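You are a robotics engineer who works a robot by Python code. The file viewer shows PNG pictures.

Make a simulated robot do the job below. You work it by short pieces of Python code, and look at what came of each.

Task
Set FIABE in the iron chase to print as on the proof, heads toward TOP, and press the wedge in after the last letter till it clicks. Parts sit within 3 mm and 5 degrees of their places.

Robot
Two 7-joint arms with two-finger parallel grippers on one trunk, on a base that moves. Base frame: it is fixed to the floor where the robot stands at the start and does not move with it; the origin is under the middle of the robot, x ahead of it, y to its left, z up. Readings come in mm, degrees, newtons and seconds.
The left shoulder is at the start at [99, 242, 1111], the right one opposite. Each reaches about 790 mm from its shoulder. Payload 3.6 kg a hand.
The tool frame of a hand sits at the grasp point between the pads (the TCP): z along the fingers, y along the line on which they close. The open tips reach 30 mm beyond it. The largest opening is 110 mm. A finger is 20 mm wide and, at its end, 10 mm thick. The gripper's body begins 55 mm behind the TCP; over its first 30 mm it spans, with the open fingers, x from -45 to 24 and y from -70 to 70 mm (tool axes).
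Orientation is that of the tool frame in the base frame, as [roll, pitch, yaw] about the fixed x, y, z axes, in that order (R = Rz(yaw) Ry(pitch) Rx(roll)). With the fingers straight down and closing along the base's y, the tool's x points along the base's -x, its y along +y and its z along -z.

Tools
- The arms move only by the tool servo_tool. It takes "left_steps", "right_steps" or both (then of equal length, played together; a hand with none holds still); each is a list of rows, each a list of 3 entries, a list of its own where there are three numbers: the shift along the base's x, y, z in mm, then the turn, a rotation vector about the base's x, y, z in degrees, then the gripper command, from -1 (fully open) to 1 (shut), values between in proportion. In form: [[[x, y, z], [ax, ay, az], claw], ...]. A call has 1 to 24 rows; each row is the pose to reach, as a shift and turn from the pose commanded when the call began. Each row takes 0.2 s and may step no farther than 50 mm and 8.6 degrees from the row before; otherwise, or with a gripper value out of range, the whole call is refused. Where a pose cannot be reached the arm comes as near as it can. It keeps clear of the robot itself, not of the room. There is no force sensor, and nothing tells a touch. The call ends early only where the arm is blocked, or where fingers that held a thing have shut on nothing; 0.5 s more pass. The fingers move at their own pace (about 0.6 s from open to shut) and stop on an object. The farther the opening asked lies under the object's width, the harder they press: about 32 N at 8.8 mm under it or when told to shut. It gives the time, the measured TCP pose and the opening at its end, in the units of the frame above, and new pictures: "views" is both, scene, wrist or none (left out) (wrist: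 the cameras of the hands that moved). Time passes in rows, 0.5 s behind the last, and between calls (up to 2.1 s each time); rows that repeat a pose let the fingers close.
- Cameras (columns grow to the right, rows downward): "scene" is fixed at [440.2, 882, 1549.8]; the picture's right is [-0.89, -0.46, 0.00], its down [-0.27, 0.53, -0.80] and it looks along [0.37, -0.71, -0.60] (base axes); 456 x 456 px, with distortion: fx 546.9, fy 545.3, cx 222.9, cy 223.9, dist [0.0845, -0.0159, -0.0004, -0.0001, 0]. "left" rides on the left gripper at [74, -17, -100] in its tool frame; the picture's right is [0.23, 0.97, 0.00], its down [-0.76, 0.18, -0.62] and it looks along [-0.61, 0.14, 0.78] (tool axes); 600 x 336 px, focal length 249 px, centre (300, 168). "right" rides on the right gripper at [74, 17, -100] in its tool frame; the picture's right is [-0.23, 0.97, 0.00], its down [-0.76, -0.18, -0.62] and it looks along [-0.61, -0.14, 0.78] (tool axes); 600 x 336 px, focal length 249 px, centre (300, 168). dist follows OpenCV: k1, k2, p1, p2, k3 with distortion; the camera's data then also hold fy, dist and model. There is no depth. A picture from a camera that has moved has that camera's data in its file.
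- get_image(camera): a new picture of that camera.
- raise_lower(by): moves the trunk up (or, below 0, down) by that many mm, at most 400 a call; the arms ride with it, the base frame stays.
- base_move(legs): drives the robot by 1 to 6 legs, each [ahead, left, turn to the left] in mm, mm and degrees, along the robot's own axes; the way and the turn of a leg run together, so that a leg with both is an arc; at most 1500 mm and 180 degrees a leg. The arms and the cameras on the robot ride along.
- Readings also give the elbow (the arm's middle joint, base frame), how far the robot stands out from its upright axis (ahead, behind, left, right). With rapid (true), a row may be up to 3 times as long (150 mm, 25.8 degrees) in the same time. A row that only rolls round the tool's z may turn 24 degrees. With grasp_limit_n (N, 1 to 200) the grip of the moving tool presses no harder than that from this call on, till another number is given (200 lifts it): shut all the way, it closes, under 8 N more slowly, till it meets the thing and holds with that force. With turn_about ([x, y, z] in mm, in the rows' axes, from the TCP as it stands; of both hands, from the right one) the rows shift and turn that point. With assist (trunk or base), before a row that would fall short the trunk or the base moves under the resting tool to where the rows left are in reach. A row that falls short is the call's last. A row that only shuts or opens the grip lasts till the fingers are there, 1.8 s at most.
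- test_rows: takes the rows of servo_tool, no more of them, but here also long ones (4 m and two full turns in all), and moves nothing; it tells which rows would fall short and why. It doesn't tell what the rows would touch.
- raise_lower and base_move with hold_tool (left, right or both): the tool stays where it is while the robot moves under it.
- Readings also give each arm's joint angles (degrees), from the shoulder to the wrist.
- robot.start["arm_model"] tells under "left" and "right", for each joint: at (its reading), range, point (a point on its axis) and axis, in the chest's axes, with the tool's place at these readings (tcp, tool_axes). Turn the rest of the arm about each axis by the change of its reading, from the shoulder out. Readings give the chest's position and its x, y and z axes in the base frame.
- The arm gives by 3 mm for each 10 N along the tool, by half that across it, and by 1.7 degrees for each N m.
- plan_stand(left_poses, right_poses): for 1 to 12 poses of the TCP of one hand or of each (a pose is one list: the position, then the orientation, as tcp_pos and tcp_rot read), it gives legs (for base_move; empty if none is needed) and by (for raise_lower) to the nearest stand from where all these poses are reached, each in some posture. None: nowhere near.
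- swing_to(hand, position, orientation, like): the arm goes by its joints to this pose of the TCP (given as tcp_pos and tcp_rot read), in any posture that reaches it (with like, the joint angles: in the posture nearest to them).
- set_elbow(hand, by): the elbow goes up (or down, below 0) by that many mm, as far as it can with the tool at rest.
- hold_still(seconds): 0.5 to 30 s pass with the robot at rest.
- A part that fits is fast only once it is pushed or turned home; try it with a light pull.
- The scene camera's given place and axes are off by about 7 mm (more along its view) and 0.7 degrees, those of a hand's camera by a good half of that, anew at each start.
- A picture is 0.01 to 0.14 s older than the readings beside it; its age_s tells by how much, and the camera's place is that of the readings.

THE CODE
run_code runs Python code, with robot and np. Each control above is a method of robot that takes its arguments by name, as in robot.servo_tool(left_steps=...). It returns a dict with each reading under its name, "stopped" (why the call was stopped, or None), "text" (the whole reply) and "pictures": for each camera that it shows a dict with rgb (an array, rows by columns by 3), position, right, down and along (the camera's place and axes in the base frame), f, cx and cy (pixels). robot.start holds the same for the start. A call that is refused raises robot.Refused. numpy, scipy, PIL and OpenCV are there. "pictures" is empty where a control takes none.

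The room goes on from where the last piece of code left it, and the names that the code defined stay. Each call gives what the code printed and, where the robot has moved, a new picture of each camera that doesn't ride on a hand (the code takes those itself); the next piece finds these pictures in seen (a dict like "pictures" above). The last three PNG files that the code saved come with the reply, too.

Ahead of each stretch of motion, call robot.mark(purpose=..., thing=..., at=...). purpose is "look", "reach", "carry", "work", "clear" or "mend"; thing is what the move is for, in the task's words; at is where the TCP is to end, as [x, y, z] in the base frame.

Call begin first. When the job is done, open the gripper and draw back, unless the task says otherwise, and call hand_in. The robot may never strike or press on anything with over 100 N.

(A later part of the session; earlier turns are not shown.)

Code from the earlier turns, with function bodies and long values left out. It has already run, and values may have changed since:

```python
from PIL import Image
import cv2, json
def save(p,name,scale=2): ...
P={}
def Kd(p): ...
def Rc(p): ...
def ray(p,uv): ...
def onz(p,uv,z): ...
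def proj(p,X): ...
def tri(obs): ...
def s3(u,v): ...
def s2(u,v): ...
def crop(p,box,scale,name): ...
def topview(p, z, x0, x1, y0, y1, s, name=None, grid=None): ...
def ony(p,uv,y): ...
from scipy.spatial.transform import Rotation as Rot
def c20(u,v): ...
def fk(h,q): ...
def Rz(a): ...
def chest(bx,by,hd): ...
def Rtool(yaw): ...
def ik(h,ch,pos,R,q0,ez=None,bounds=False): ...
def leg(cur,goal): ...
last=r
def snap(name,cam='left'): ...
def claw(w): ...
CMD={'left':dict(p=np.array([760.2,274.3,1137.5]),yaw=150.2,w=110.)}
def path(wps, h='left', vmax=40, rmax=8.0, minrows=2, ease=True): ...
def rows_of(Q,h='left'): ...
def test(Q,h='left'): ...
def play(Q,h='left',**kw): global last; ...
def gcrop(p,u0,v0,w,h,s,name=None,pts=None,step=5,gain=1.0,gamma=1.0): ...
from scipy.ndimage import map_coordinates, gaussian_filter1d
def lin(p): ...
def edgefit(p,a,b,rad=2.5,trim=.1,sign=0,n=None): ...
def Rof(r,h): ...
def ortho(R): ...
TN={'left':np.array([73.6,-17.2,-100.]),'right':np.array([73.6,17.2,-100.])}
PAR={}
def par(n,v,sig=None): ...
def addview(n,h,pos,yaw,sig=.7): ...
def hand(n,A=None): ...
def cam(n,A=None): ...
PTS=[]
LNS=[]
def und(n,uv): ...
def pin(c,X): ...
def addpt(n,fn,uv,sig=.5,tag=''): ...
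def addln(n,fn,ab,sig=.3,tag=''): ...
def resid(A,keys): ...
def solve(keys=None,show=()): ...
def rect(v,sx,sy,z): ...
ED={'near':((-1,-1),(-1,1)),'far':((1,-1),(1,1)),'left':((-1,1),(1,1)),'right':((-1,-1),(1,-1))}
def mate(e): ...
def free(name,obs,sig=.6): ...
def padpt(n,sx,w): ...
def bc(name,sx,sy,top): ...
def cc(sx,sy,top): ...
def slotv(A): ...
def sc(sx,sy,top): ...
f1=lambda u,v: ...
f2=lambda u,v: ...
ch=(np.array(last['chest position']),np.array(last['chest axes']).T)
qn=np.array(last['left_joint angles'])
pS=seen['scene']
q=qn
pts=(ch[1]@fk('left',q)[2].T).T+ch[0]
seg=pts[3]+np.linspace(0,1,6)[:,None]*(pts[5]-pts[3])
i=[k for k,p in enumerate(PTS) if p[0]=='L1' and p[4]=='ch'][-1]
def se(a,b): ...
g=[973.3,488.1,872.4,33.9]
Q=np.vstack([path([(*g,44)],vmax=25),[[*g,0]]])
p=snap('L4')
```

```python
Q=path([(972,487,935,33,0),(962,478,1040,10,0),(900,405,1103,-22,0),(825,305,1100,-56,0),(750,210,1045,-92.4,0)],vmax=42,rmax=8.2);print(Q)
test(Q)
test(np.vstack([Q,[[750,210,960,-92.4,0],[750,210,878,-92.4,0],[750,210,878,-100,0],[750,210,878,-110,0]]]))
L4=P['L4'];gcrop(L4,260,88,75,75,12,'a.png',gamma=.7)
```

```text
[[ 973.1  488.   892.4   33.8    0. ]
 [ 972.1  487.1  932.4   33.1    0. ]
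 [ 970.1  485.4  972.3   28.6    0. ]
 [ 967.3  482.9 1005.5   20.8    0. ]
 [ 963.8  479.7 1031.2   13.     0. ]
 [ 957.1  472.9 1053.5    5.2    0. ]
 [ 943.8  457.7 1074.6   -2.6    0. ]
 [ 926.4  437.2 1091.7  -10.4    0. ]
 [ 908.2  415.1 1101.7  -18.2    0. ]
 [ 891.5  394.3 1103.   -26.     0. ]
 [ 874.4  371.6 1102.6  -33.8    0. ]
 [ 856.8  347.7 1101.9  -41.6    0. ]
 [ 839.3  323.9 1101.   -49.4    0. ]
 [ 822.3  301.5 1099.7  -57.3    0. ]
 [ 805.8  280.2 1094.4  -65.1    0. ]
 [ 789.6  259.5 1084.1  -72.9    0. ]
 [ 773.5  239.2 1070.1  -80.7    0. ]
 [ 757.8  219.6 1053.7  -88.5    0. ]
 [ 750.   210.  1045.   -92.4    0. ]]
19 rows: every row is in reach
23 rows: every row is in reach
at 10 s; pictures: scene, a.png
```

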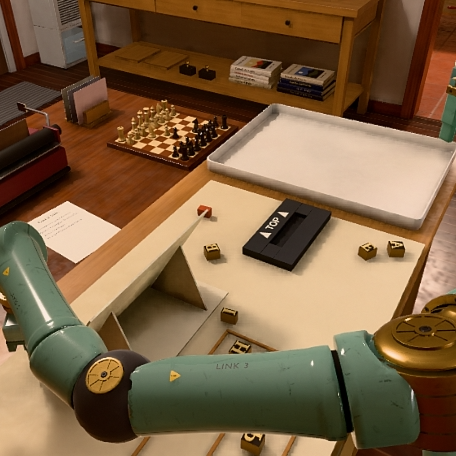

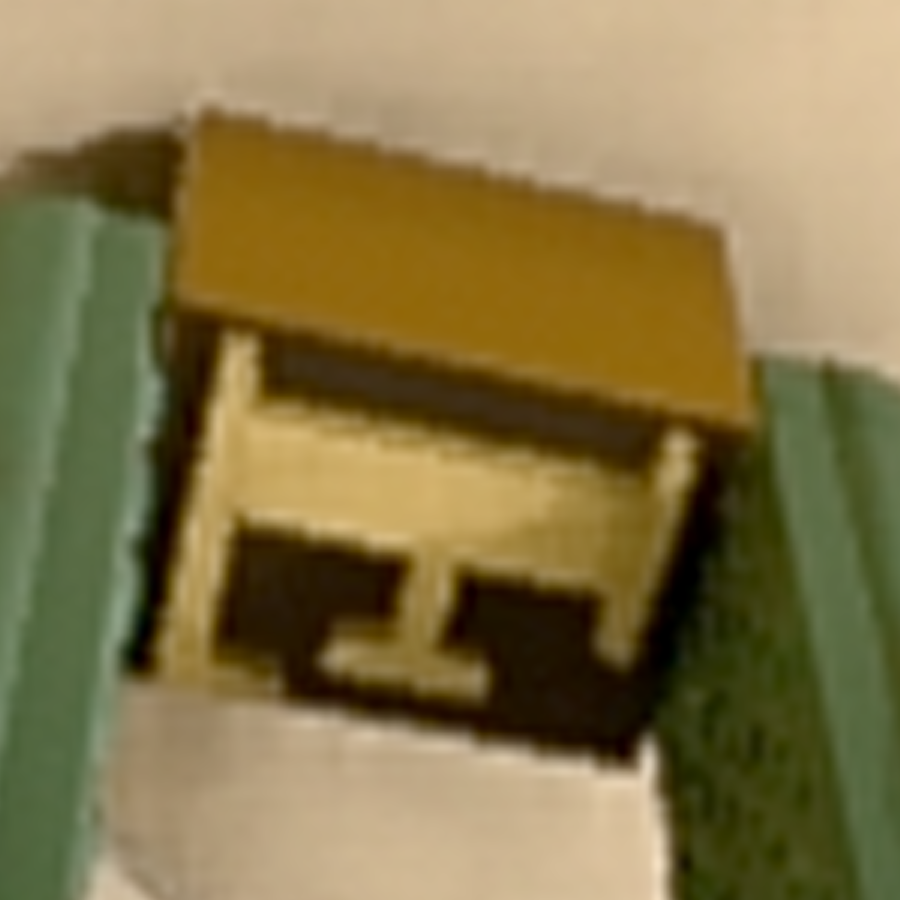

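```python
robot.mark(purpose='carry',thing='letter F',at=[752,-66,880])
r=play(Q)
p=snap('L5');print(p['position']);r5=r
if r['stopped'] is None and r['left_gripper_width']>24 and r['left_elbow'][2]>1080:
    r=robot.base_move(legs=[leg((219.5,320.7,-29.85),(226,45,-29.85))]);print(r['text']);last=r;r6=r
    p=snap('L6');print(p['position']);p=snap('R6','right');print(p['position'])
```

```text
stopped: None | cmd [ 750.   210.  1045.   -92.4    0. ] | read [749.2, 209.9, 1044.2] [-179.9, -0.2, -92.5] 27.1 | q [110.0, 36.0, -77.2, 97.9, 148.2, -134.1, -129.2] elbow [739.1, 490.1, 1152.1] chest [288.0, 280.8, 1115.8] t 14.7
[ 763.1  137.2 1146. ]
clock: 17.4
left_tcp_pos: [755.4, -68.5, 1045.1]
left_tcp_rot: [-179.9, -0.2, -92.5]
left_gripper_width: 27.1
left_joint angles: [110.0, 36.1, -77.2, 97.9, 148.2, -134.2, -129.2]
left_elbow: [741.4, 208.0, 1153.8]
right_tcp_pos: [472.2, -287.9, 1174.4]
right_tcp_rot: [180.0, -0.1, 150.1]
right_gripper_width: 109.8
right_joint angles: [145.5, 41.4, -90.5, 111.8, -95.4, 128.9, -151.2]
right_elbow: [260.1, -468.2, 1280.9]
trunk travel left (down, up): [-228.0, 535.0]
robot x, y, heading: [226.2, 42.8, -29.6]
stands out: [587.0, 318.0, 473.0, 486.0]
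chest position: [295.6, 3.4, 1114.8]
chest axes: [[0.8458, -0.4862, -0.2196], [0.4982, 0.867, -0.0005], [0.1906, -0.109, 0.9756]]
[ 769.4 -141.5 1145.5]
[ 417.4 -237.7 1274.4]
at 17 s; pictures: scene, L5.png, L6.png, R6.png
```

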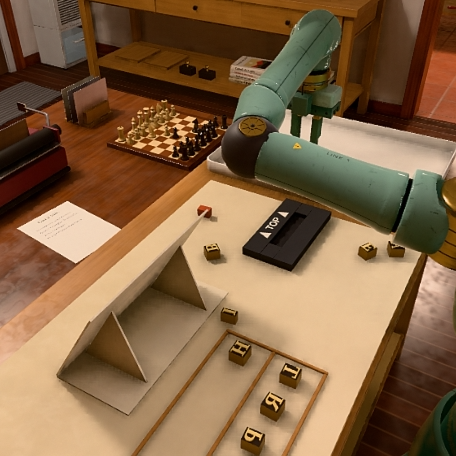

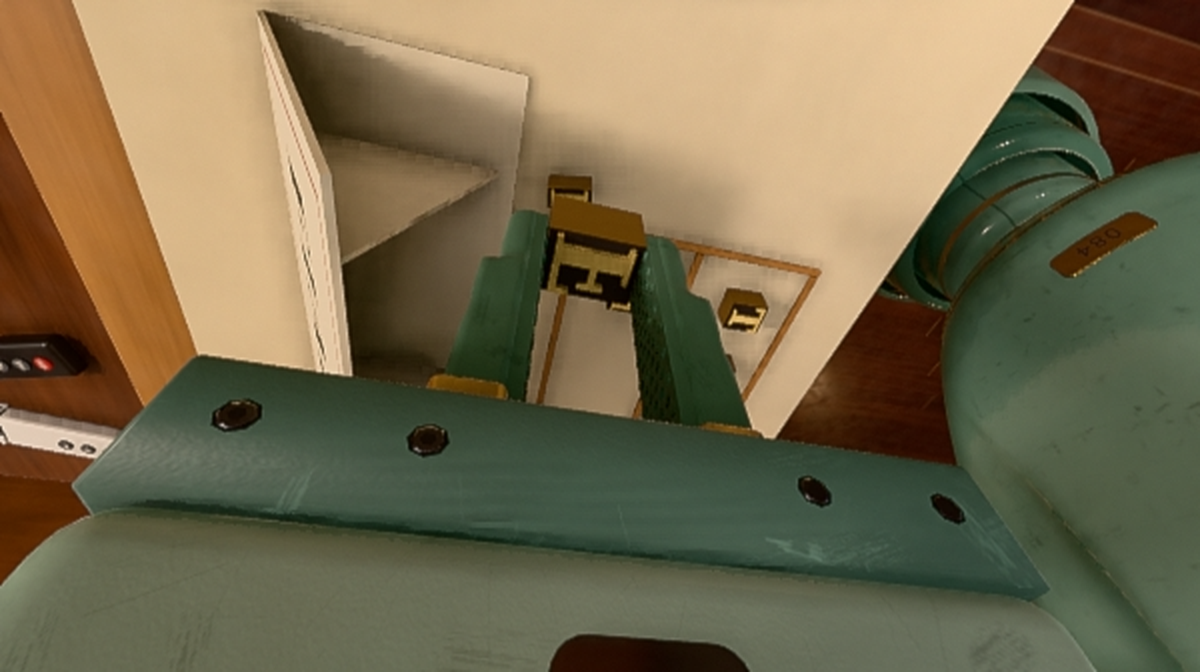

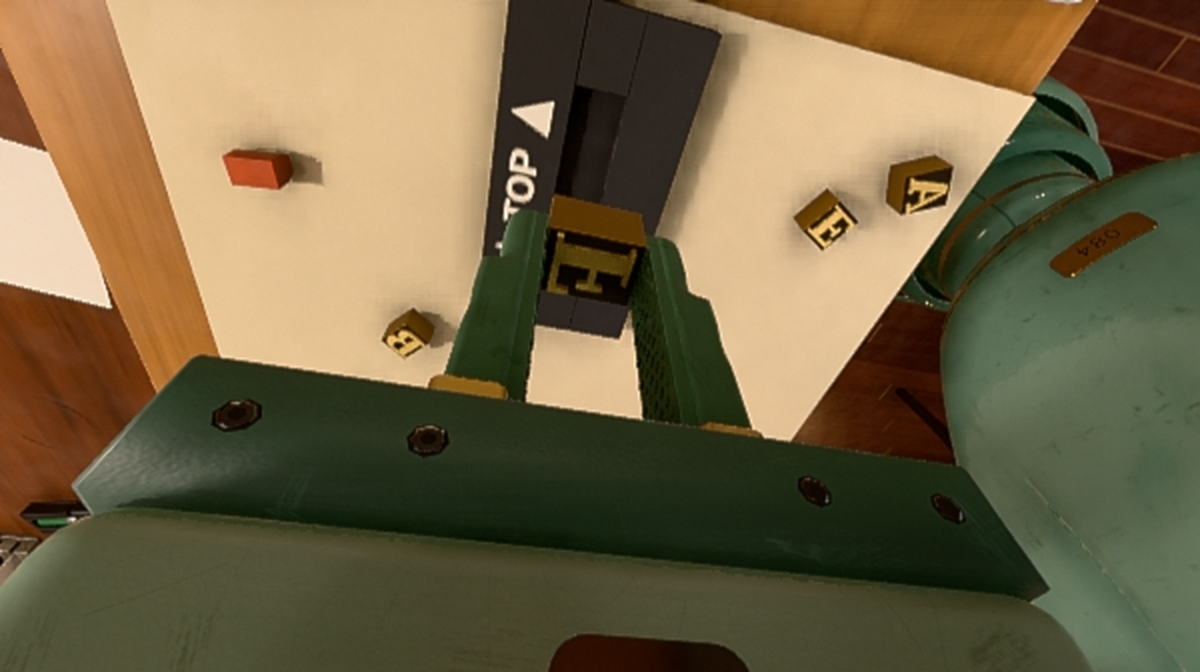

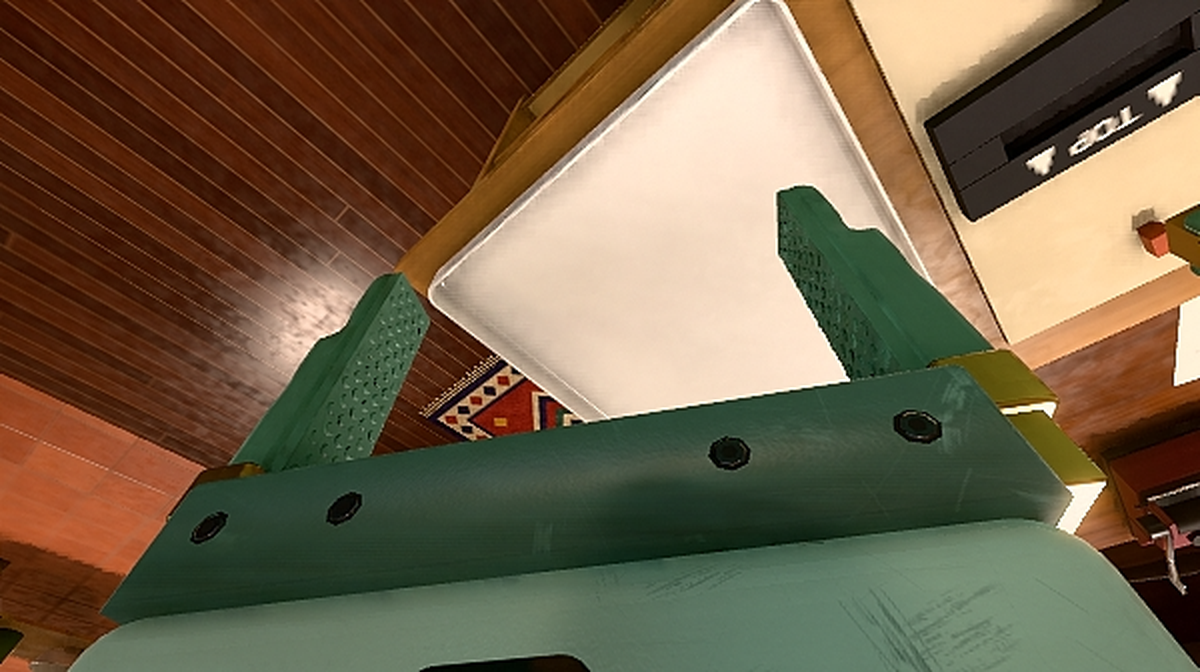

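```python
CMD['left']=dict(p=np.array([755.4,-68.6,1045.3]),yaw=-92.4,w=0)
Q=path([(751.9,-65.5,903,-92.4,0)],vmax=40);test(Q);play(Q)
p=snap('L7');print(p['position'])
gcrop(P['L7'],220,0,180,190,6,'a.png',gamma=.55)
```

```text
5 rows: every row is in reach
stopped: None | cmd [751.9 -65.5 903.  -92.4   0. ] | read [752.7, -65.9, 903.3] [-179.8, -0.2, -92.5] 27.1 | q [87.1, 37.6, -73.0, 103.6, 122.8, -123.9, -136.2] elbow [741.3, 221.7, 1045.5] chest [295.6, 3.2, 1114.8] t 18.7
[ 765.8 -138.8 1003.1]
at 19 s; pictures: scene, L7.png, a.png
```

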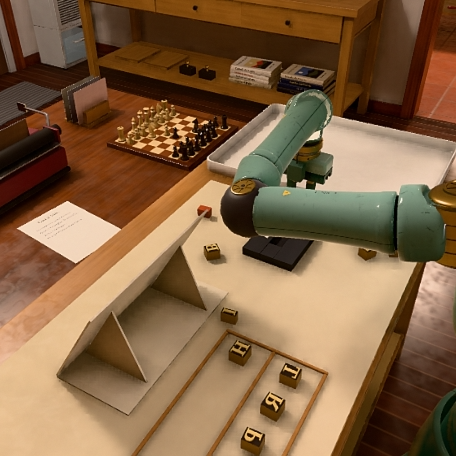

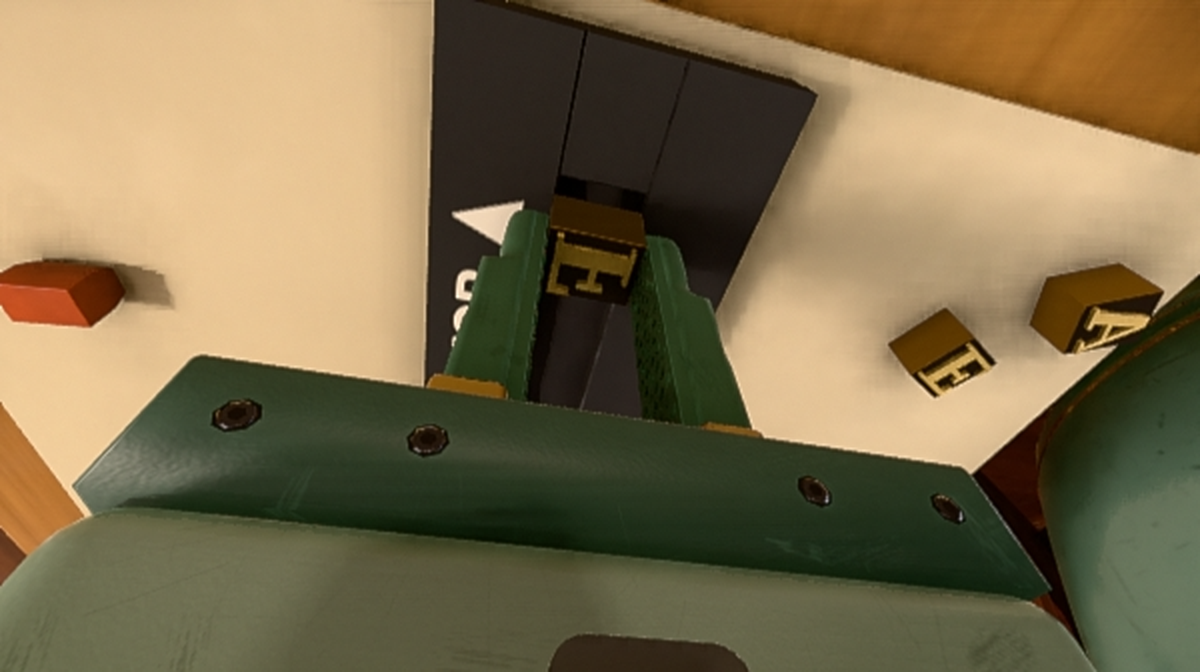

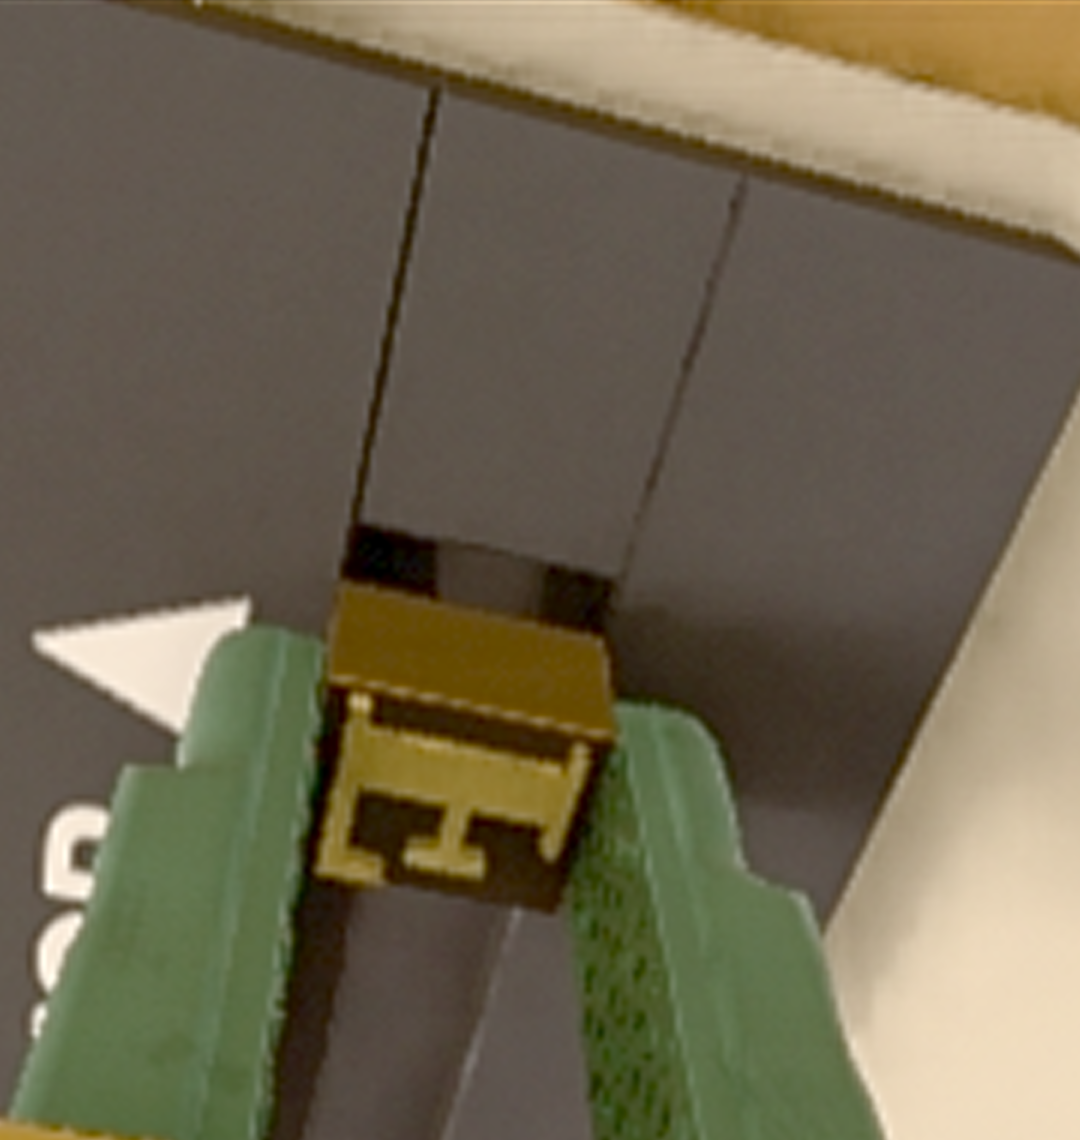

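```python
def est(nm,r,cmd=None,h='left'):
    p=P[nm];yaw=r[h+'_tcp_rot'][2];a=p['position']-Rtool(yaw)@TN[h];return (a+np.array(r[h+'_tcp_pos']))/2
addview('L4','left',[972.4,487.7,872.5],34.0,.6);addview('L5','left',[749,210,1045.3],-92.4,.6);addview('L6','left',[755.4,-68.6,1045.3],-92.4,.5);addview('L7','left',[752.1,-65.8,903.1],-92.4,.5)
addview('R6','right',[472.5,-288.3,1174.6],150.15)
for n,e,a,b in [('L4','far',(707,3),(1048,585)),('L5','far',(72,3),(194,345)),('L5','near',(1072,3),(778,436)),('L6','far',(108,3),(215,350)),('L6','right',(705,3),(1030,96)),('L6','near',(1033,100),(795,438)),('L7','right',(660,3),(1195,154)),('L7','near',(1100,358),(978,470)),('R6','right',(850,3),(1005,340))]:
    ab,q=edgefit(P[n],s2(*a),s2(*b),trim=.03);addln(n,mate(e),ab,.3,'mat'+e);print(n,e,round(q,2),end='; ')
addpt('L5',lambda A:A['p1'],s2(528,75),.6)
def green(p):
    a=p['rgb'].astype(int);m=((a[...,1]>a[...,0]+4)&(a[...,1]>a[...,2]+4)).astype('u1');return cv2.dilate(cv2.morphologyEx(m,cv2.MORPH_OPEN,np.ones((2,2),'u1')),np.ones((3,3),'u1'))
def meas(n,fa,fb,t0=0,t1=1,rad=2.0,sig=.3,tag='',trim=.15,sign=0,add=True):
    a,b=fa(PAR),fb(PAR);uv=proj(cam(n),[a+(b-a)*t0,a+(b-a)*t1])
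    o=edgefit(P[n],uv[0],uv[1],rad=rad,trim=trim,sign=sign)
    if o is None: return None
    if add: addln(n,se(fa,fb),o[0],sig,tag)
    return o
def man(n,fa,fb,a,b,sig=.3,tag='',rad=1.5,trim=.1):
    o=edgefit(P[n],a,b,rad=rad,trim=trim);addln(n,se(fa,fb),o[0],sig,tag);return round(o[1],2)
def darkline(p,a,b,rad=2):
    a=np.array(a,float);b=np.array(b,float);Ln=np.linalg.norm(b-a);d=(b-a)/Ln;nn=np.array([-d[1],d[0]]);g=p['rgb'].mean(2);os_=np.arange(-rad-1,rad+1.01,.1);out=[]
    for t0,t1 in [(.05,.5),(.5,.95)]:
        ts=np.linspace(t0,t1,40);pts=a+(b-a)*ts[:,None,None]+os_[None,:,None]*nn
        pr=map_coordinates(g,[pts[...,1],pts[...,0]],order=1).mean(0);pr=gaussian_filter1d(pr,4,mode='nearest');pr[np.abs(os_)>rad]=999
        out.append(a+(b-a)*(t0+t1)/2+nn*os_[pr.argmin()])
    return np.array(out)
f7=lambda u,v:(220+u/6,v/6)
addln('L7',se(sc(1,-1,1),sc(1,1,1)),darkline(P['L7'],f7(436,92),f7(357,520)),.25,'seam')
addln('L7',se(sc(-1,-1,1),sc(-1,1,1)),darkline(P['L7'],f7(745,180),f7(624,575)),.25,'seam')
print(man('L7',sc(1,-1,1),sc(-1,-1,1),f7(357,521),f7(622,580)),
man('L7',cc(1,-1,1),cc(1,1,1),s2(434,5),s2(424,370)),
man('L7',cc(-1,-1,1),cc(-1,1,1),s2(818,96),s2(719,305)),
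man('L7',cc(1,-1,0),cc(-1,-1,0),s2(520,3),s2(792,78)),
man('L6',cc(1,-1,1),cc(1,1,1),s2(507,5),s2(482,250)),
man('L6',cc(-1,-1,1),cc(-1,1,1),s2(721,36),s2(657,232)),
man('L6',cc(1,1,1),cc(-1,1,1),s2(540,324),s2(620,339)))
addln('L7',se(cc(1,-1,1),cc(-1,-1,1)),[f7(436,90),f7(746,175)],.5)
addpt('L7',cc(-1,-1,1),s2(818,95),.5)
# F on the table in L4 is the held block: its bottom lies on the mat
par('hF',[0,0,43.5,0,0],[2,.3,2,.3,.5])
def hb(n,name,sx,sy,top):   # sx along tool x (width), sy along tool y (body)
    def f(A):
        t,R=hand(n,A);v=A['h'+name];Rb=Rot.from_euler('yz',[v[4],v[3]],degrees=True).as_matrix()
        return t+R@(v[:3]+Rb@np.array([sx*A[name][3]/2,sy*A['blk'][0]/2,-top*A['blk'][1]]))
    return f
f4=lambda u,v:(260+u/12,88+v/12)
cs={(1,-1,0):f4(198,104),(1,1,0):f4(724,226),(1,-1,1):f4(172,304),(1,1,1):f4(757,436),(-1,-1,1):f4(112,672),(-1,1,1):f4(638,772)}
for a,b in [((1,-1,0),(1,1,0)),((1,-1,1),(1,1,1)),((1,1,0),(1,1,1))]: print(man('L4',hb('L4','F',*a),hb('L4','F',*b),cs[a],cs[b],.2))
print(man('L4',hb('L4','F',-1,-1,1),hb('L4','F',-1,1,1),f4(280,706),f4(638,772),.25))
for k in [(1,-1,0),(1,1,0),(1,-1,1),(1,1,1),(-1,1,1)]: addpt('L4',hb('L4','F',*k),cs[k],.35)
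s=solve(show=['left','zt','mat','ch','slot','blk','F','hF','vL4','vL6','vL7'])
print('held bottom z in L4',hb('L4','F',0,0,0)(PAR))
def inslot(X):
    v=slotv(PAR);return Rz(-v[2])@(np.array(X)-[v[0],v[1],PAR['zt'][0]+PAR['ch'][5]])
print(np.round([inslot(hb('L7','F',sx,sy,0)(PAR)) for sx in (1,-1) for sy in (1,-1)],2))
ims=[np.hstack([topview(cam(n),851.3,x-30,x+30,y-30,y+30,6,None,10) for n,x,y in row]) for row in [[('L6',540,-70),('L6',585,-35),('L6',862,118),('L6',945,2)],[('L7',540,-70),('L7',585,-35),('L1',862,118),('L7',945,2)],[('L0',540,-70),('L0',585,-35),('L1',752,260),('L1',945,2)]]]
Image.fromarray(np.vstack(ims)).save('a.png')
```

```text
L4 far 0.07; L5 far 0.09; L5 near 0.06; L6 far 0.09; L6 right 0.07; L6 near 0.05; L7 right 0.16; L7 near 0.05; R6 right 0.09; 0.21 0.1 0.09 0.12 0.11 0.09 0.1
0.13
0.1
0.1
0.1
rms 0.59
left [-1.44  0.58 -1.56  0.18 -0.88 -0.47] +- [0.33 0.18 0.56 0.06 0.05 0.06]
zt [829.05] +- [0.59]
mat [765.61 261.77  -2.17 519.21 779.16] +- [0.29 0.33 0.06 0.72 0.83]
ch [753.12 -13.49  -2.6  109.92 209.32  18.26] +- [0.31 0.38 0.09 0.29 0.45 0.33]
slot [  0.02  -0.18  29.81 128.15  11.46] +- [0.12 0.29 0.17 0.57 0.65]
blk [27.75 21.8 ] +- [0.17 0.35]
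F [972.1  488.55 123.87  20.36] +- [0.4  0.48 0.37 0.18]
hF [-0.58  0.13 44.46  0.45  0.53] +- [0.44 0.15 0.91 0.2  0.38]
vL4 [972.37 487.7  872.5   -0.     0.    34.08] +- [0.38 0.6  0.6  0.08 0.08 0.06]
vL6 [ 755.27  -68.8  1045.17   -0.06    0.    -92.49] +- [0.37 0.37 0.33 0.07 0.06 0.07]
vL7 [752.54 -65.84 903.19   0.01   0.05 -92.45] +- [0.33 0.35 0.36 0.07 0.07 0.06]
held bottom z in L4 [972.  487.3 828. ]
[[-12.3 -61.7  11.5]
 [ 15.4 -61.8  11.5]
 [-12.2 -41.3  11.3]
 [ 15.5 -41.5  11.3]]
at 19 s; pictures: a.png
```

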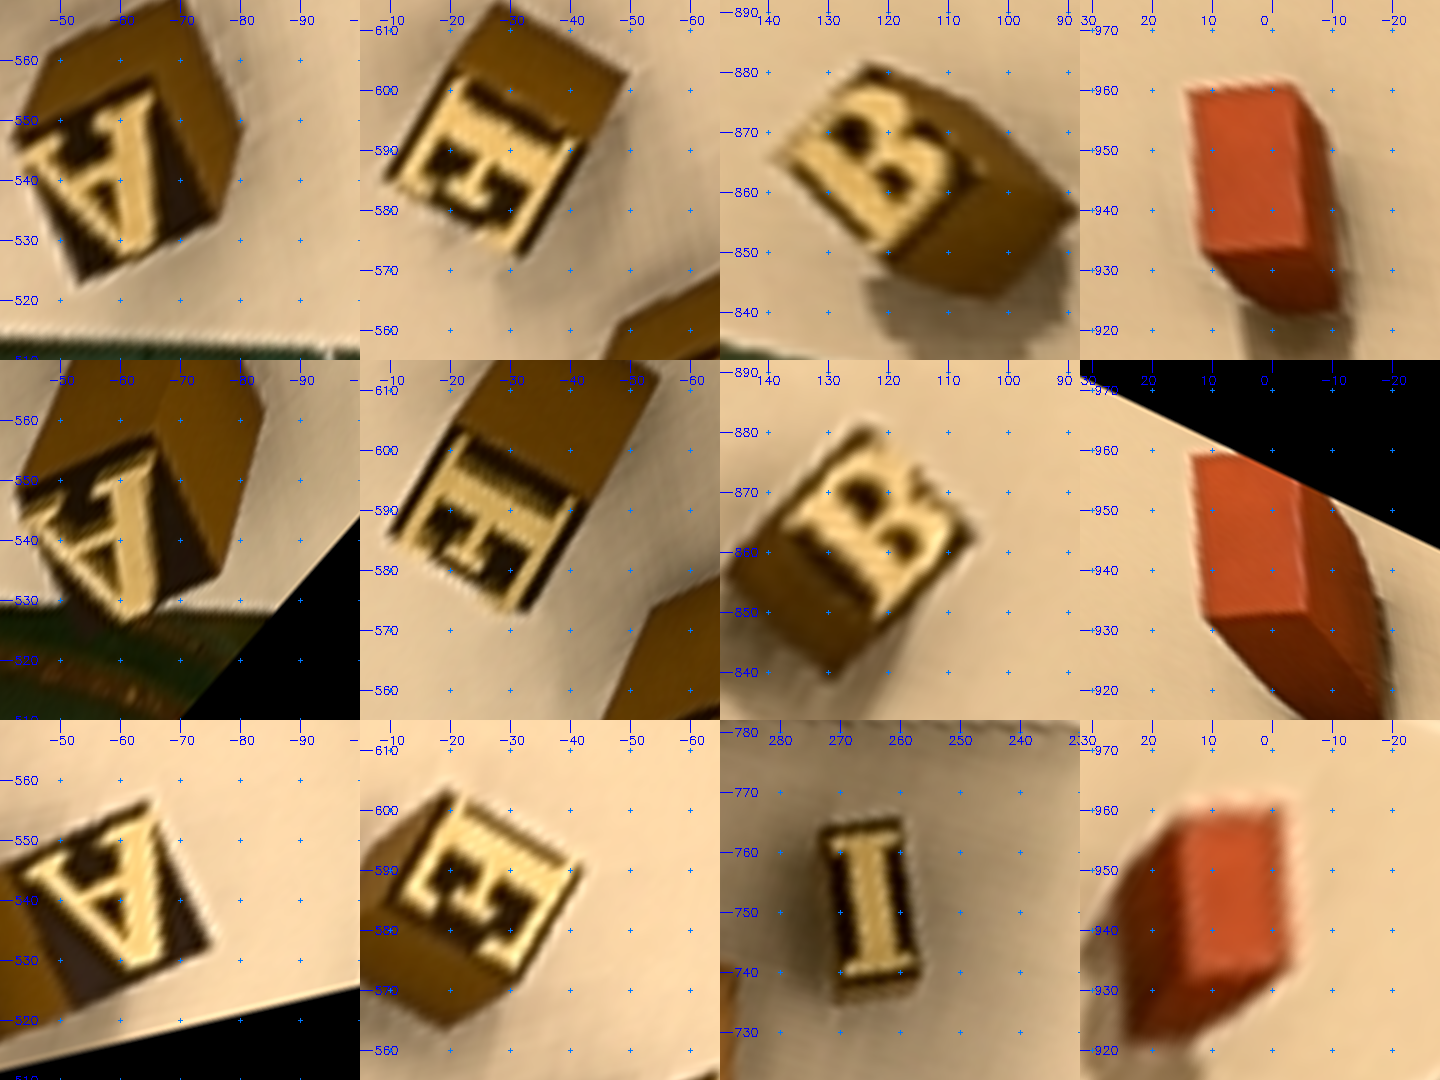

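```python
EXTRA=[]
_res0=resid
def resid(A,keys):
    return np.concatenate([_res0(A,keys)]+[np.atleast_1d(f(A)) for f in EXTRA])
EXTRA.append(lambda A:np.array([(hb('L4','F',sx,0,0)(A)[2]-A['zt'][0])/.1 for sx in (1,-1)]))
EXTRA.append(lambda A:(A['vL3'][2]-A['vL4'][2]-57.6)/.3)
s=solve(show=['left','zt','ch','slot','blk','F','hF','vL4','vL7'])
np.set_printoptions(precision=2)
c=inslot(hb('L7','F',1,0,0)(PAR));print(c)
d=Rz(PAR['ch'][2])@[-c[0],-PAR['slot'][3]/2+1.0-c[1],0]
t=CMD['left']['p']+d
Q=[[t[0],t[1],897,-92.3,0],[t[0],t[1],893.5,-92.3,0]]
play(Q);p=snap('L8');print(p['position'])
gcrop(P['L8'],250,60,100,100,10,'a.png',gamma=.5)
```

```text
rms 0.59
left [-1.45  0.59 -1.53  0.18 -0.88 -0.47] +- [0.33 0.18 0.56 0.06 0.05 0.06]
zt [828.91] +- [0.58]
ch [753.11 -13.49  -2.6  109.94 209.35  18.29] +- [0.31 0.38 0.09 0.29 0.45 0.33]
slot [  0.02  -0.17  29.82 128.16  11.46] +- [0.12 0.29 0.16 0.57 0.65]
blk [27.66 21.85] +- [0.15 0.29]
F [972.14 488.58 123.86  20.24] +- [0.4  0.48 0.38 0.16]
hF [-0.29  0.05 43.86  0.45  0.28] +- [0.31 0.12 0.64 0.2  0.28]
vL4 [972.37 487.7  872.77  -0.01   0.01  34.08] +- [0.38 0.6  0.38 0.08 0.08 0.06]
vL7 [752.55 -65.86 903.15   0.01   0.05 -92.45] +- [0.33 0.35 0.36 0.07 0.07 0.06]
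[  1.65 -62.    12.14]
stopped: None | cmd [750.21 -66.51 893.5  -92.3    0.  ] | read [749.3, -66.8, 892.3] [-179.9, -0.2, -92.5] 27.1 | q [85.7, 37.5, -73.0, 104.0, 121.1, -123.1, -136.5] elbow [737.2, 222.4, 1044.1] chest [295.5, 3.1, 1114.8] t 19.5
[ 763.2 -139.6  992.2]
at 19 s; pictures: scene, L8.png, a.png
```

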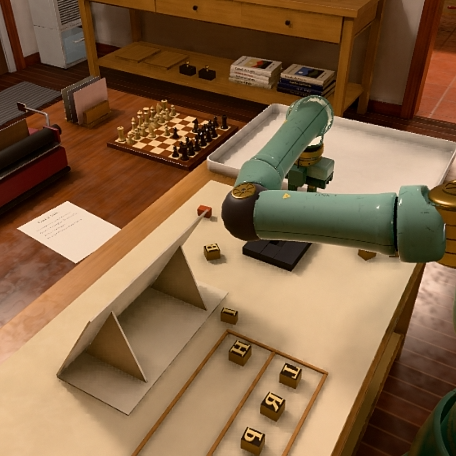

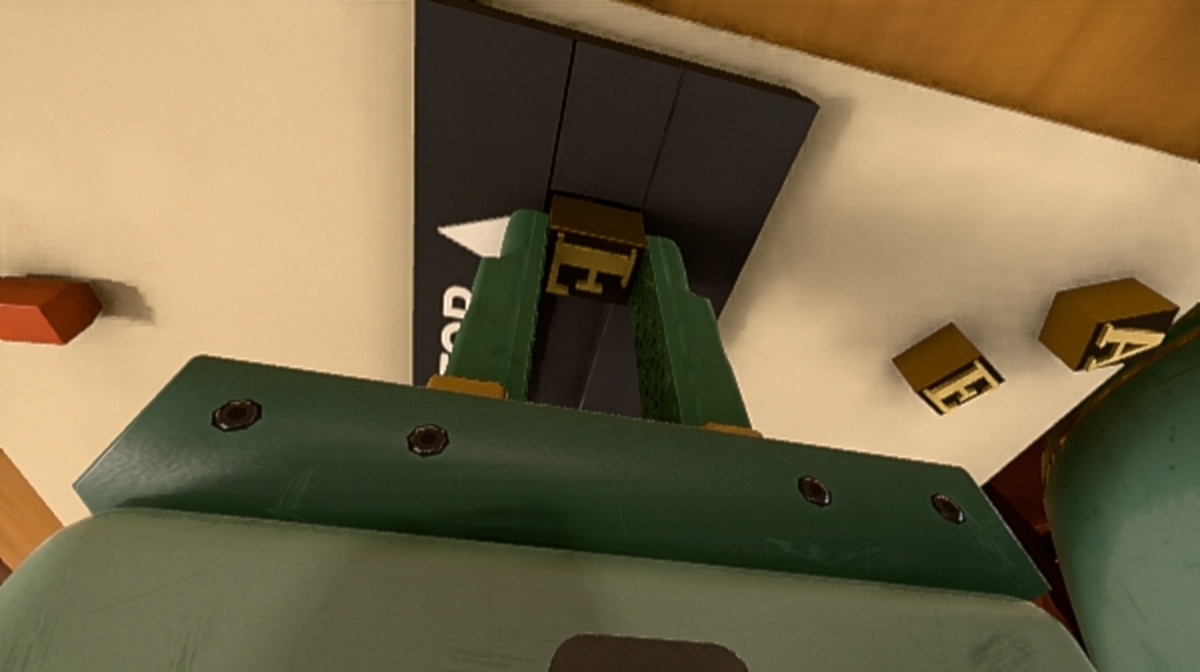

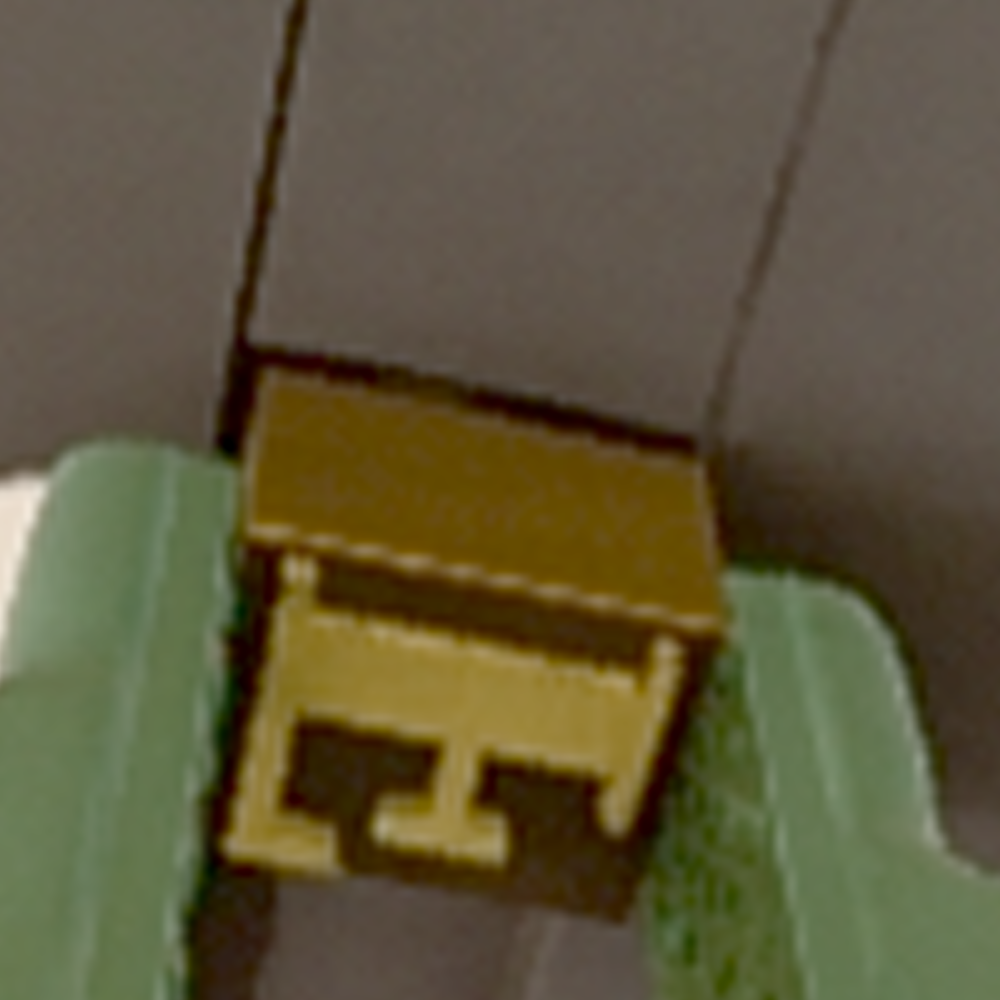

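```python
def freemask(n,extra=None):
    m=green(P[n]).copy()
    cv2.fillPoly(m,[np.array([[0,250],[35,238],[95,174],[485,230],[530,295],[600,300],[600,336],[0,336]])],1)
    if extra is not False: cv2.fillPoly(m,[np.array([[275,95],[323,104],[325,126],[316,156],[266,146]])],1)
    return cv2.dilate(m,np.ones((7,7),'u1'))==0
def vis(n,fa,fb,m,t0=0,t1=1,minlen=14,occl=()):
    a,b=fa(PAR),fb(PAR);ts=np.linspace(t0,t1,500);X=a+(b-a)*ts[:,None];c=cam(n);uv=pin(c,X);z=(X-c['position'])@c['along']
    ok=(z>10)&(uv[:,0]>5)&(uv[:,0]<594)&(uv[:,1]>5)&(uv[:,1]<330)
    ii=np.where(ok)[0];ok[ii]=m[uv[ii,1].round().astype(int),uv[ii,0].round().astype(int)]
    out=[];k=0
    while k<500:
        if ok[k]:
            j=k
            while j+1<500 and ok[j+1]: j+=1
            if np.linalg.norm(uv[j]-uv[k])>minlen: out.append((uv[k],uv[j]))
            k=j
        k+=1
    return out
def hullmask(n,pts,dil=7):
    c=cam(n);pts=np.array(pts);m=np.zeros((336,600),'u1')
    if ((pts-c['position'])@c['along']).min()<5: return m>0
    cv2.fillConvexPoly(m,cv2.convexHull(pin(c,pts).astype('i4')),1);return cv2.dilate(m,np.ones((dil,dil),'u1'))>0
def locate(n,held=True,seams=(-1,1),mats=('far','near','right'),chase=True,show=True):
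    global LNS
    for it,rad in enumerate([3.5,1.5]):
        LNS[:]=[l for l in LNS if not(l[0]==n and l[4]=='auto')]
        m=freemask(n,None if held else False);cp=inslot(cam(n)['position']);C=PAR['ch']
        mm=m&~hullmask(n,[cc(a,b,t)(PAR) for a in(1,-1) for b in(1,-1) for t in(0,1)])
        for e in mats:
            f=mate(e)
            for a,b in vis(n,lambda A:f(A)[0],lambda A:f(A)[1],mm,minlen=25):
                o=edgefit(P[n],a,b,rad=rad,trim=.03)
                if o and o[1]<.25: addln(n,f,o[0],.3,'auto')
        if chase:
            for e,(A_,B_) in ED.items():
                out={'near':cp[0]<-C[3]/2,'far':cp[0]>C[3]/2,'left':cp[1]>C[4]/2,'right':cp[1]<-C[4]/2}[e];top=0 if out else 1
                fa,fb=cc(*A_,top),cc(*B_,top)
                for a,b in vis(n,fa,fb,m,.03,.97):
                    o=edgefit(P[n],a,b,rad=rad,trim=.03)
                    if o and o[1]<.25: addln(n,se(fa,fb),o[0],.3,'auto')
            for sy in seams:
                for sx in (1,-1):
                    fa,fb=sc(sx,-sy,1),sc(sx,sy,1)
                    for a,b in vis(n,fa,fb,m,1.02,1.3): addln(n,se(fa,fb),darkline(P[n],a,b,rad),.3,'auto')
        solve(['v'+n],show=['v'+n] if it and show else [])
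    print('lines',sum(l[0]==n for l in LNS))
def heldrep(n,name):
    X=np.array([inslot(hb(n,name,sx,sy,0)(PAR)) for sx in (1,-1) for sy in (1,-1)]);print('held corners in slot\n',X,'centre',X.mean(0));return X
addview('L8','left',[750.3,-66.8,893.1],-92.4,.6);locate('L8')
f8=lambda u,v:(250+u/10,60+v/10)
addln('L8',se(sc(1,-1,1),sc(-1,-1,1)),[f8(260,343),f8(690,439)],.4)
solve(show=['left','ch','slot','hF','vL7','vL8']);X=heldrep('L8','F')
```

```text
rms 0.63
rms 0.63
vL8 [750.02 -67.14 893.34  -0.     0.03 -92.48] +- [0.08 0.11 0.21 0.07 0.05 0.05]
lines 7
rms 0.58
left [-1.43  0.58 -1.56  0.18 -0.88 -0.47] +- [0.32 0.17 0.55 0.06 0.05 0.06]
ch [753.17 -13.43  -2.59 109.92 209.33  18.33] +- [0.28 0.35 0.08 0.28 0.44 0.32]
slot [  0.02  -0.15  29.81 128.1   11.42] +- [0.09 0.29 0.13 0.56 0.64]
hF [-0.29  0.05 43.87  0.45  0.28] +- [0.31 0.12 0.63 0.2  0.28]
vL7 [752.6  -65.77 903.14   0.01   0.04 -92.43] +- [0.29 0.31 0.33 0.07 0.06 0.06]
vL8 [750.08 -67.07 893.28   0.     0.02 -92.47] +- [0.29 0.31 0.33 0.07 0.06 0.06]
held corners in slot
 [[-14.65 -63.34   2.25]
 [ 13.02 -63.5    2.24]
 [-14.53 -43.1    2.15]
 [ 13.14 -43.26   2.14]] centre [ -0.75 -53.3    2.19]
at 19 s; pictures: none, as the robot has not moved
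```

```python
def look(n,held=True,sig=.8,**kw):
    p=snap(n);c=CMD['left'];addview(n,'left',c['p']+OFF[:3],c['yaw']+OFF[3],sig);locate(n,held,**kw)
    print('offset from cmd',PAR['v'+n][[0,1,2,5]]-[*c['p'],c['yaw']]);return p
OFF=np.array([0,-.3,0,-.1])
look('L9');X=heldrep('L9','F')
import os;os.remove('L9.png')
```

```text
rms 0.61
rms 0.61
vL9 [750.06 -67.08 893.37   0.     0.01 -92.47] +- [0.08 0.11 0.21 0.07 0.05 0.05]
lines 7
offset from cmd [-0.15 -0.57 -0.13 -0.17]
held corners in slot
 [[-14.66 -63.34   2.33]
 [ 13.01 -63.5    2.32]
 [-14.54 -43.1    2.23]
 [ 13.13 -43.26   2.23]] centre [ -0.76 -53.3    2.28]
at 19 s; pictures: none, as the robot has not moved
```

```python
t=CMD['left']['p']+[.6,.3,0]
Q=[[t[0],t[1],z,-92.2,0] for z in (892.3,888.5,883,879.4)]
play(Q);look('L10');X=heldrep('L10','F')
gcrop(P['L10'],250,60,100,100,10,'a.png',gamma=.5)
```

```text
stopped: None | cmd [750.81 -66.21 879.4  -92.2    0.  ] | read [750.3, -66.4, 881.0] [-179.8, -0.1, -92.5] 27.1 | q [83.8, 37.4, -72.7, 103.4, 118.7, -122.2, -137.7] elbow [733.3, 221.8, 1037.3] chest [294.3, 3.1, 1114.6] t 20.5
rms 0.6
rms 0.6
vL10 [751.02 -66.05 880.41   0.01   0.02 -92.36] +- [0.08 0.12 0.19 0.07 0.05 0.07]
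lines 6
offset from cmd [ 0.21  0.16  1.01 -0.16]
held corners in slot
 [[-13.73 -62.29 -10.63]
 [ 13.94 -62.4  -10.64]
 [-13.65 -42.05 -10.72]
 [ 14.02 -42.15 -10.73]] centre [  0.14 -52.22 -10.68]
at 21 s; pictures: scene, L10.png, a.png
```

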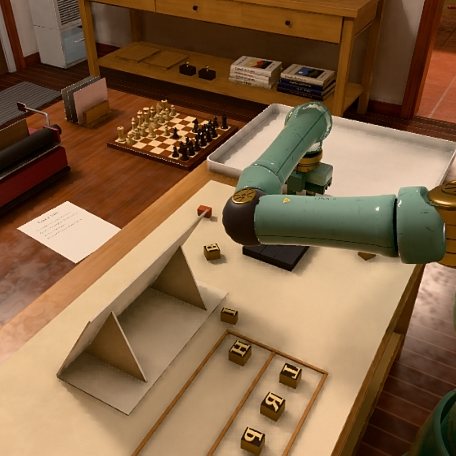

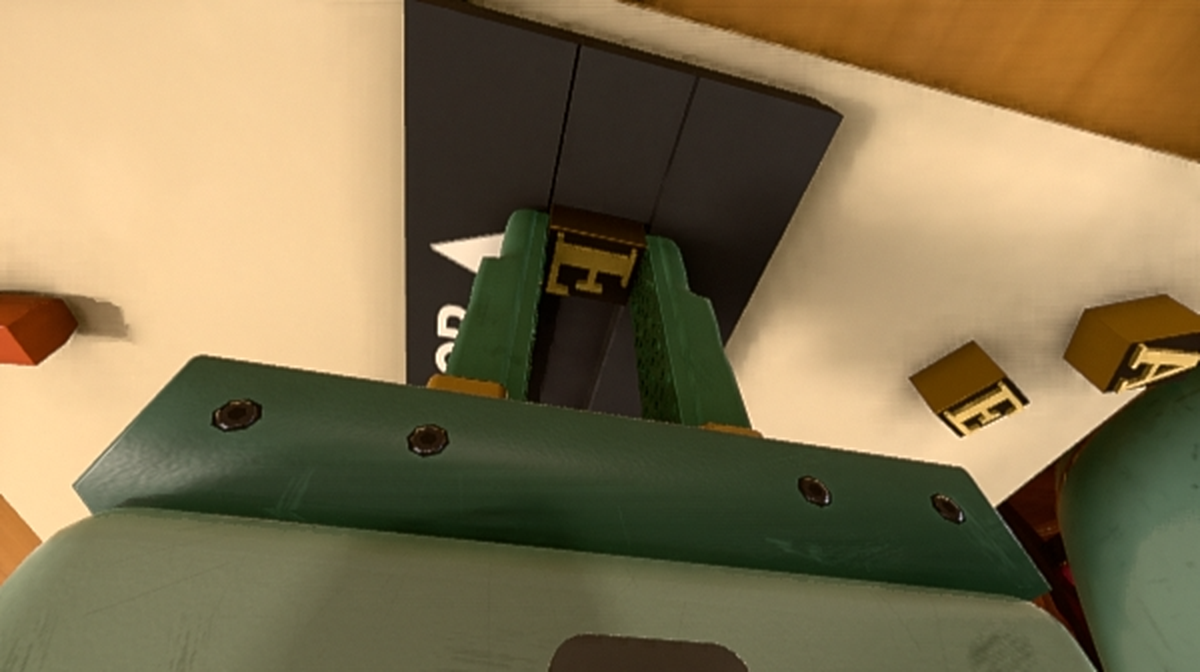

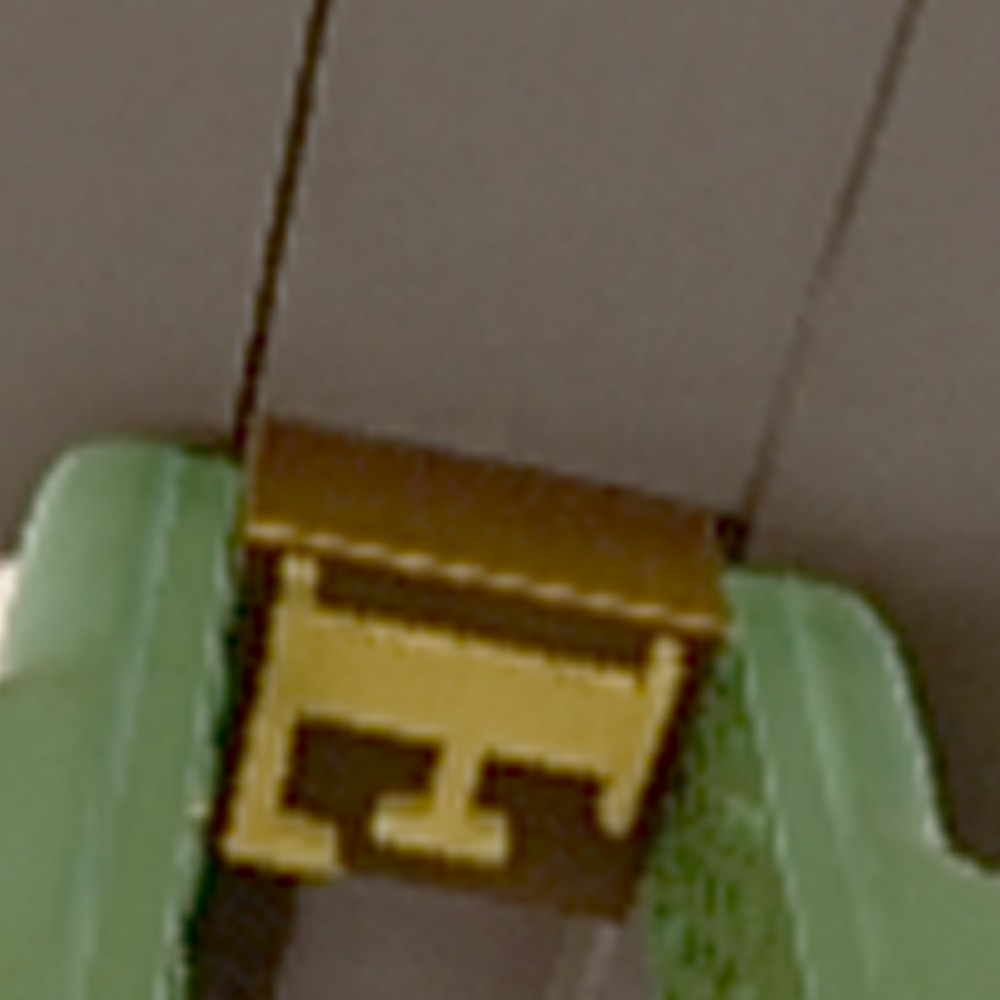

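```python
t=CMD['left']['p']+[-.1,-.9,0.2];y=CMD['left']['yaw']
Q0=[[*t,y,0],[*t,y,44]]
sv=dict(CMD['left']);CMD['left']=dict(p=t,yaw=y,w=44)
Q1=path([(t[0],t[1],900,y,44),(746,-30,925,-91,44),(742,200,930,-85,44),(750,264,915,-83,44)]);CMD['left']=sv
print(Q1)
test(np.vstack([Q0,Q1,[[751,264.5,872,-83,44],[751,264.5,872,-88,44]]]))
ch=(np.array(last['chest position']),np.array(last['chest axes']).T);qn=np.array(last['left_joint angles'])
for ez in [1030,1080]: print(ik('left',ch,np.array([751,264.5,872.]),Rtool(-83),qn,ez))
# support geometry
print(tri([(cam('S'),s3(540,738)),(cam('L5'),s2(342,263))]),tri([(cam('S'),s3(620,931)),(cam('L5'),s2(499,173)),(cam('L1'),s2(593,123))]),tri([(cam('L5'),s2(259,11)),(cam('R1'),s2(1050,275))]),tri([(cam('L5'),s2(325,174)),(cam('L1'),s2(504,298)),(cam('S'),s3(622,634))]))
```

```text
[[750.71 -67.11 897.83 -92.2   44.  ]
 [747.12 -42.78 921.79 -91.4   44.  ]
 [745.15  -6.86 926.23 -90.34  44.  ]
 [744.08  29.56 927.68 -89.37  44.  ]
 [743.27  66.   928.68 -88.46  44.  ]
 [742.67 102.46 929.35 -87.56  44.  ]
 [742.27 138.92 929.76 -86.65  44.  ]
 [742.04 175.39 929.96 -85.69  44.  ]
 [742.43 211.81 929.19 -84.65  44.  ]
 [747.12 246.82 920.38 -83.56  44.  ]
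 [750.   264.   915.   -83.    44.  ]]
15 rows: every row is in reach
(array([ 157.89,  108.15, -144.91,  125.01,  118.5 , -120.71, -168.1 ]), np.float64(0.00028725041343696616), array([ 558.21,  478.1 , 1030.08]))
(array([ 129.36,  101.03, -123.24,  125.01,  115.33, -105.55, -174.13]), np.float64(0.0001306035443001051), array([ 564.46,  485.14, 1080.12]))
(array([847.4, 264.2, 960.6]), [1.0, 1.0]) (array([798.3, 265.3, 830.7]), [0.1, 0.4, 0.4]) (array([927.7, 200.3, 831.8]), [0.0, 0.0]) (array([ 827.6,  203.7, 1004.1]), [0.7, 1.4, 1.1])
at 21 s; pictures: scene
```

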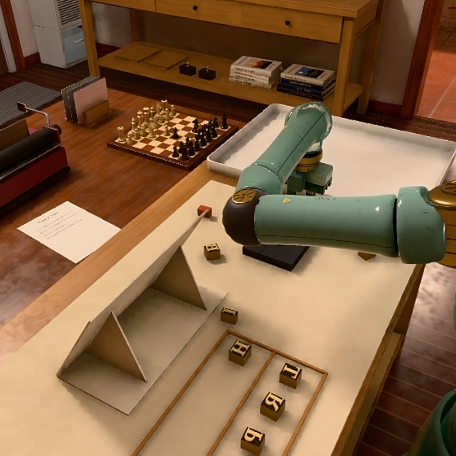

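```python
robot.mark(purpose='clear',thing='letter F',at=[751,-67,900])
play(Q0);look('L11');os.remove('L11.png');gcrop(P['L11'],250,60,100,100,8,'a.png',gamma=.5)
robot.mark(purpose='reach',thing='letter I',at=[751,264,873])
Q1=path([(t[0],t[1],900,y,44),(744,-30,922,-91,44),(738,190,924,-85,44),(750,264,908,-83,44)])
play(Q1);p=snap('L12');print(p['position'])
```

```text
stopped: None | cmd [750.71 -67.11 879.6  -92.2   44.  ] | read [749.4, -66.4, 879.5] [180.0, 0.0, -92.5] 44.2 | q [83.8, 37.2, -72.8, 103.3, 118.7, -122.2, -137.6] elbow [735.9, 222.3, 1031.8] chest [294.7, 3.1, 1114.5] t 21.2
rms 0.59
rms 0.59
vL11 [750.54 -66.66 879.25   0.03   0.02 -92.4 ] +- [0.08 0.12 0.19 0.07 0.05 0.08]
lines 6
offset from cmd [-0.16  0.44 -0.35 -0.2 ]
stopped: None | cmd [750. 264. 908. -83.  44.] | read [750.8, 263.9, 907.6] [-179.9, -0.2, -83.1] 44.2 | q [112.2, 100.8, -101.0, 126.5, 122.4, -108.7, -172.4] elbow [561.9, 486.6, 1100.9] chest [295.6, 2.5, 1114.6] t 24.2
[ 776.4  196.1 1007.9]
at 24 s; pictures: scene, a.png, L12.png
```

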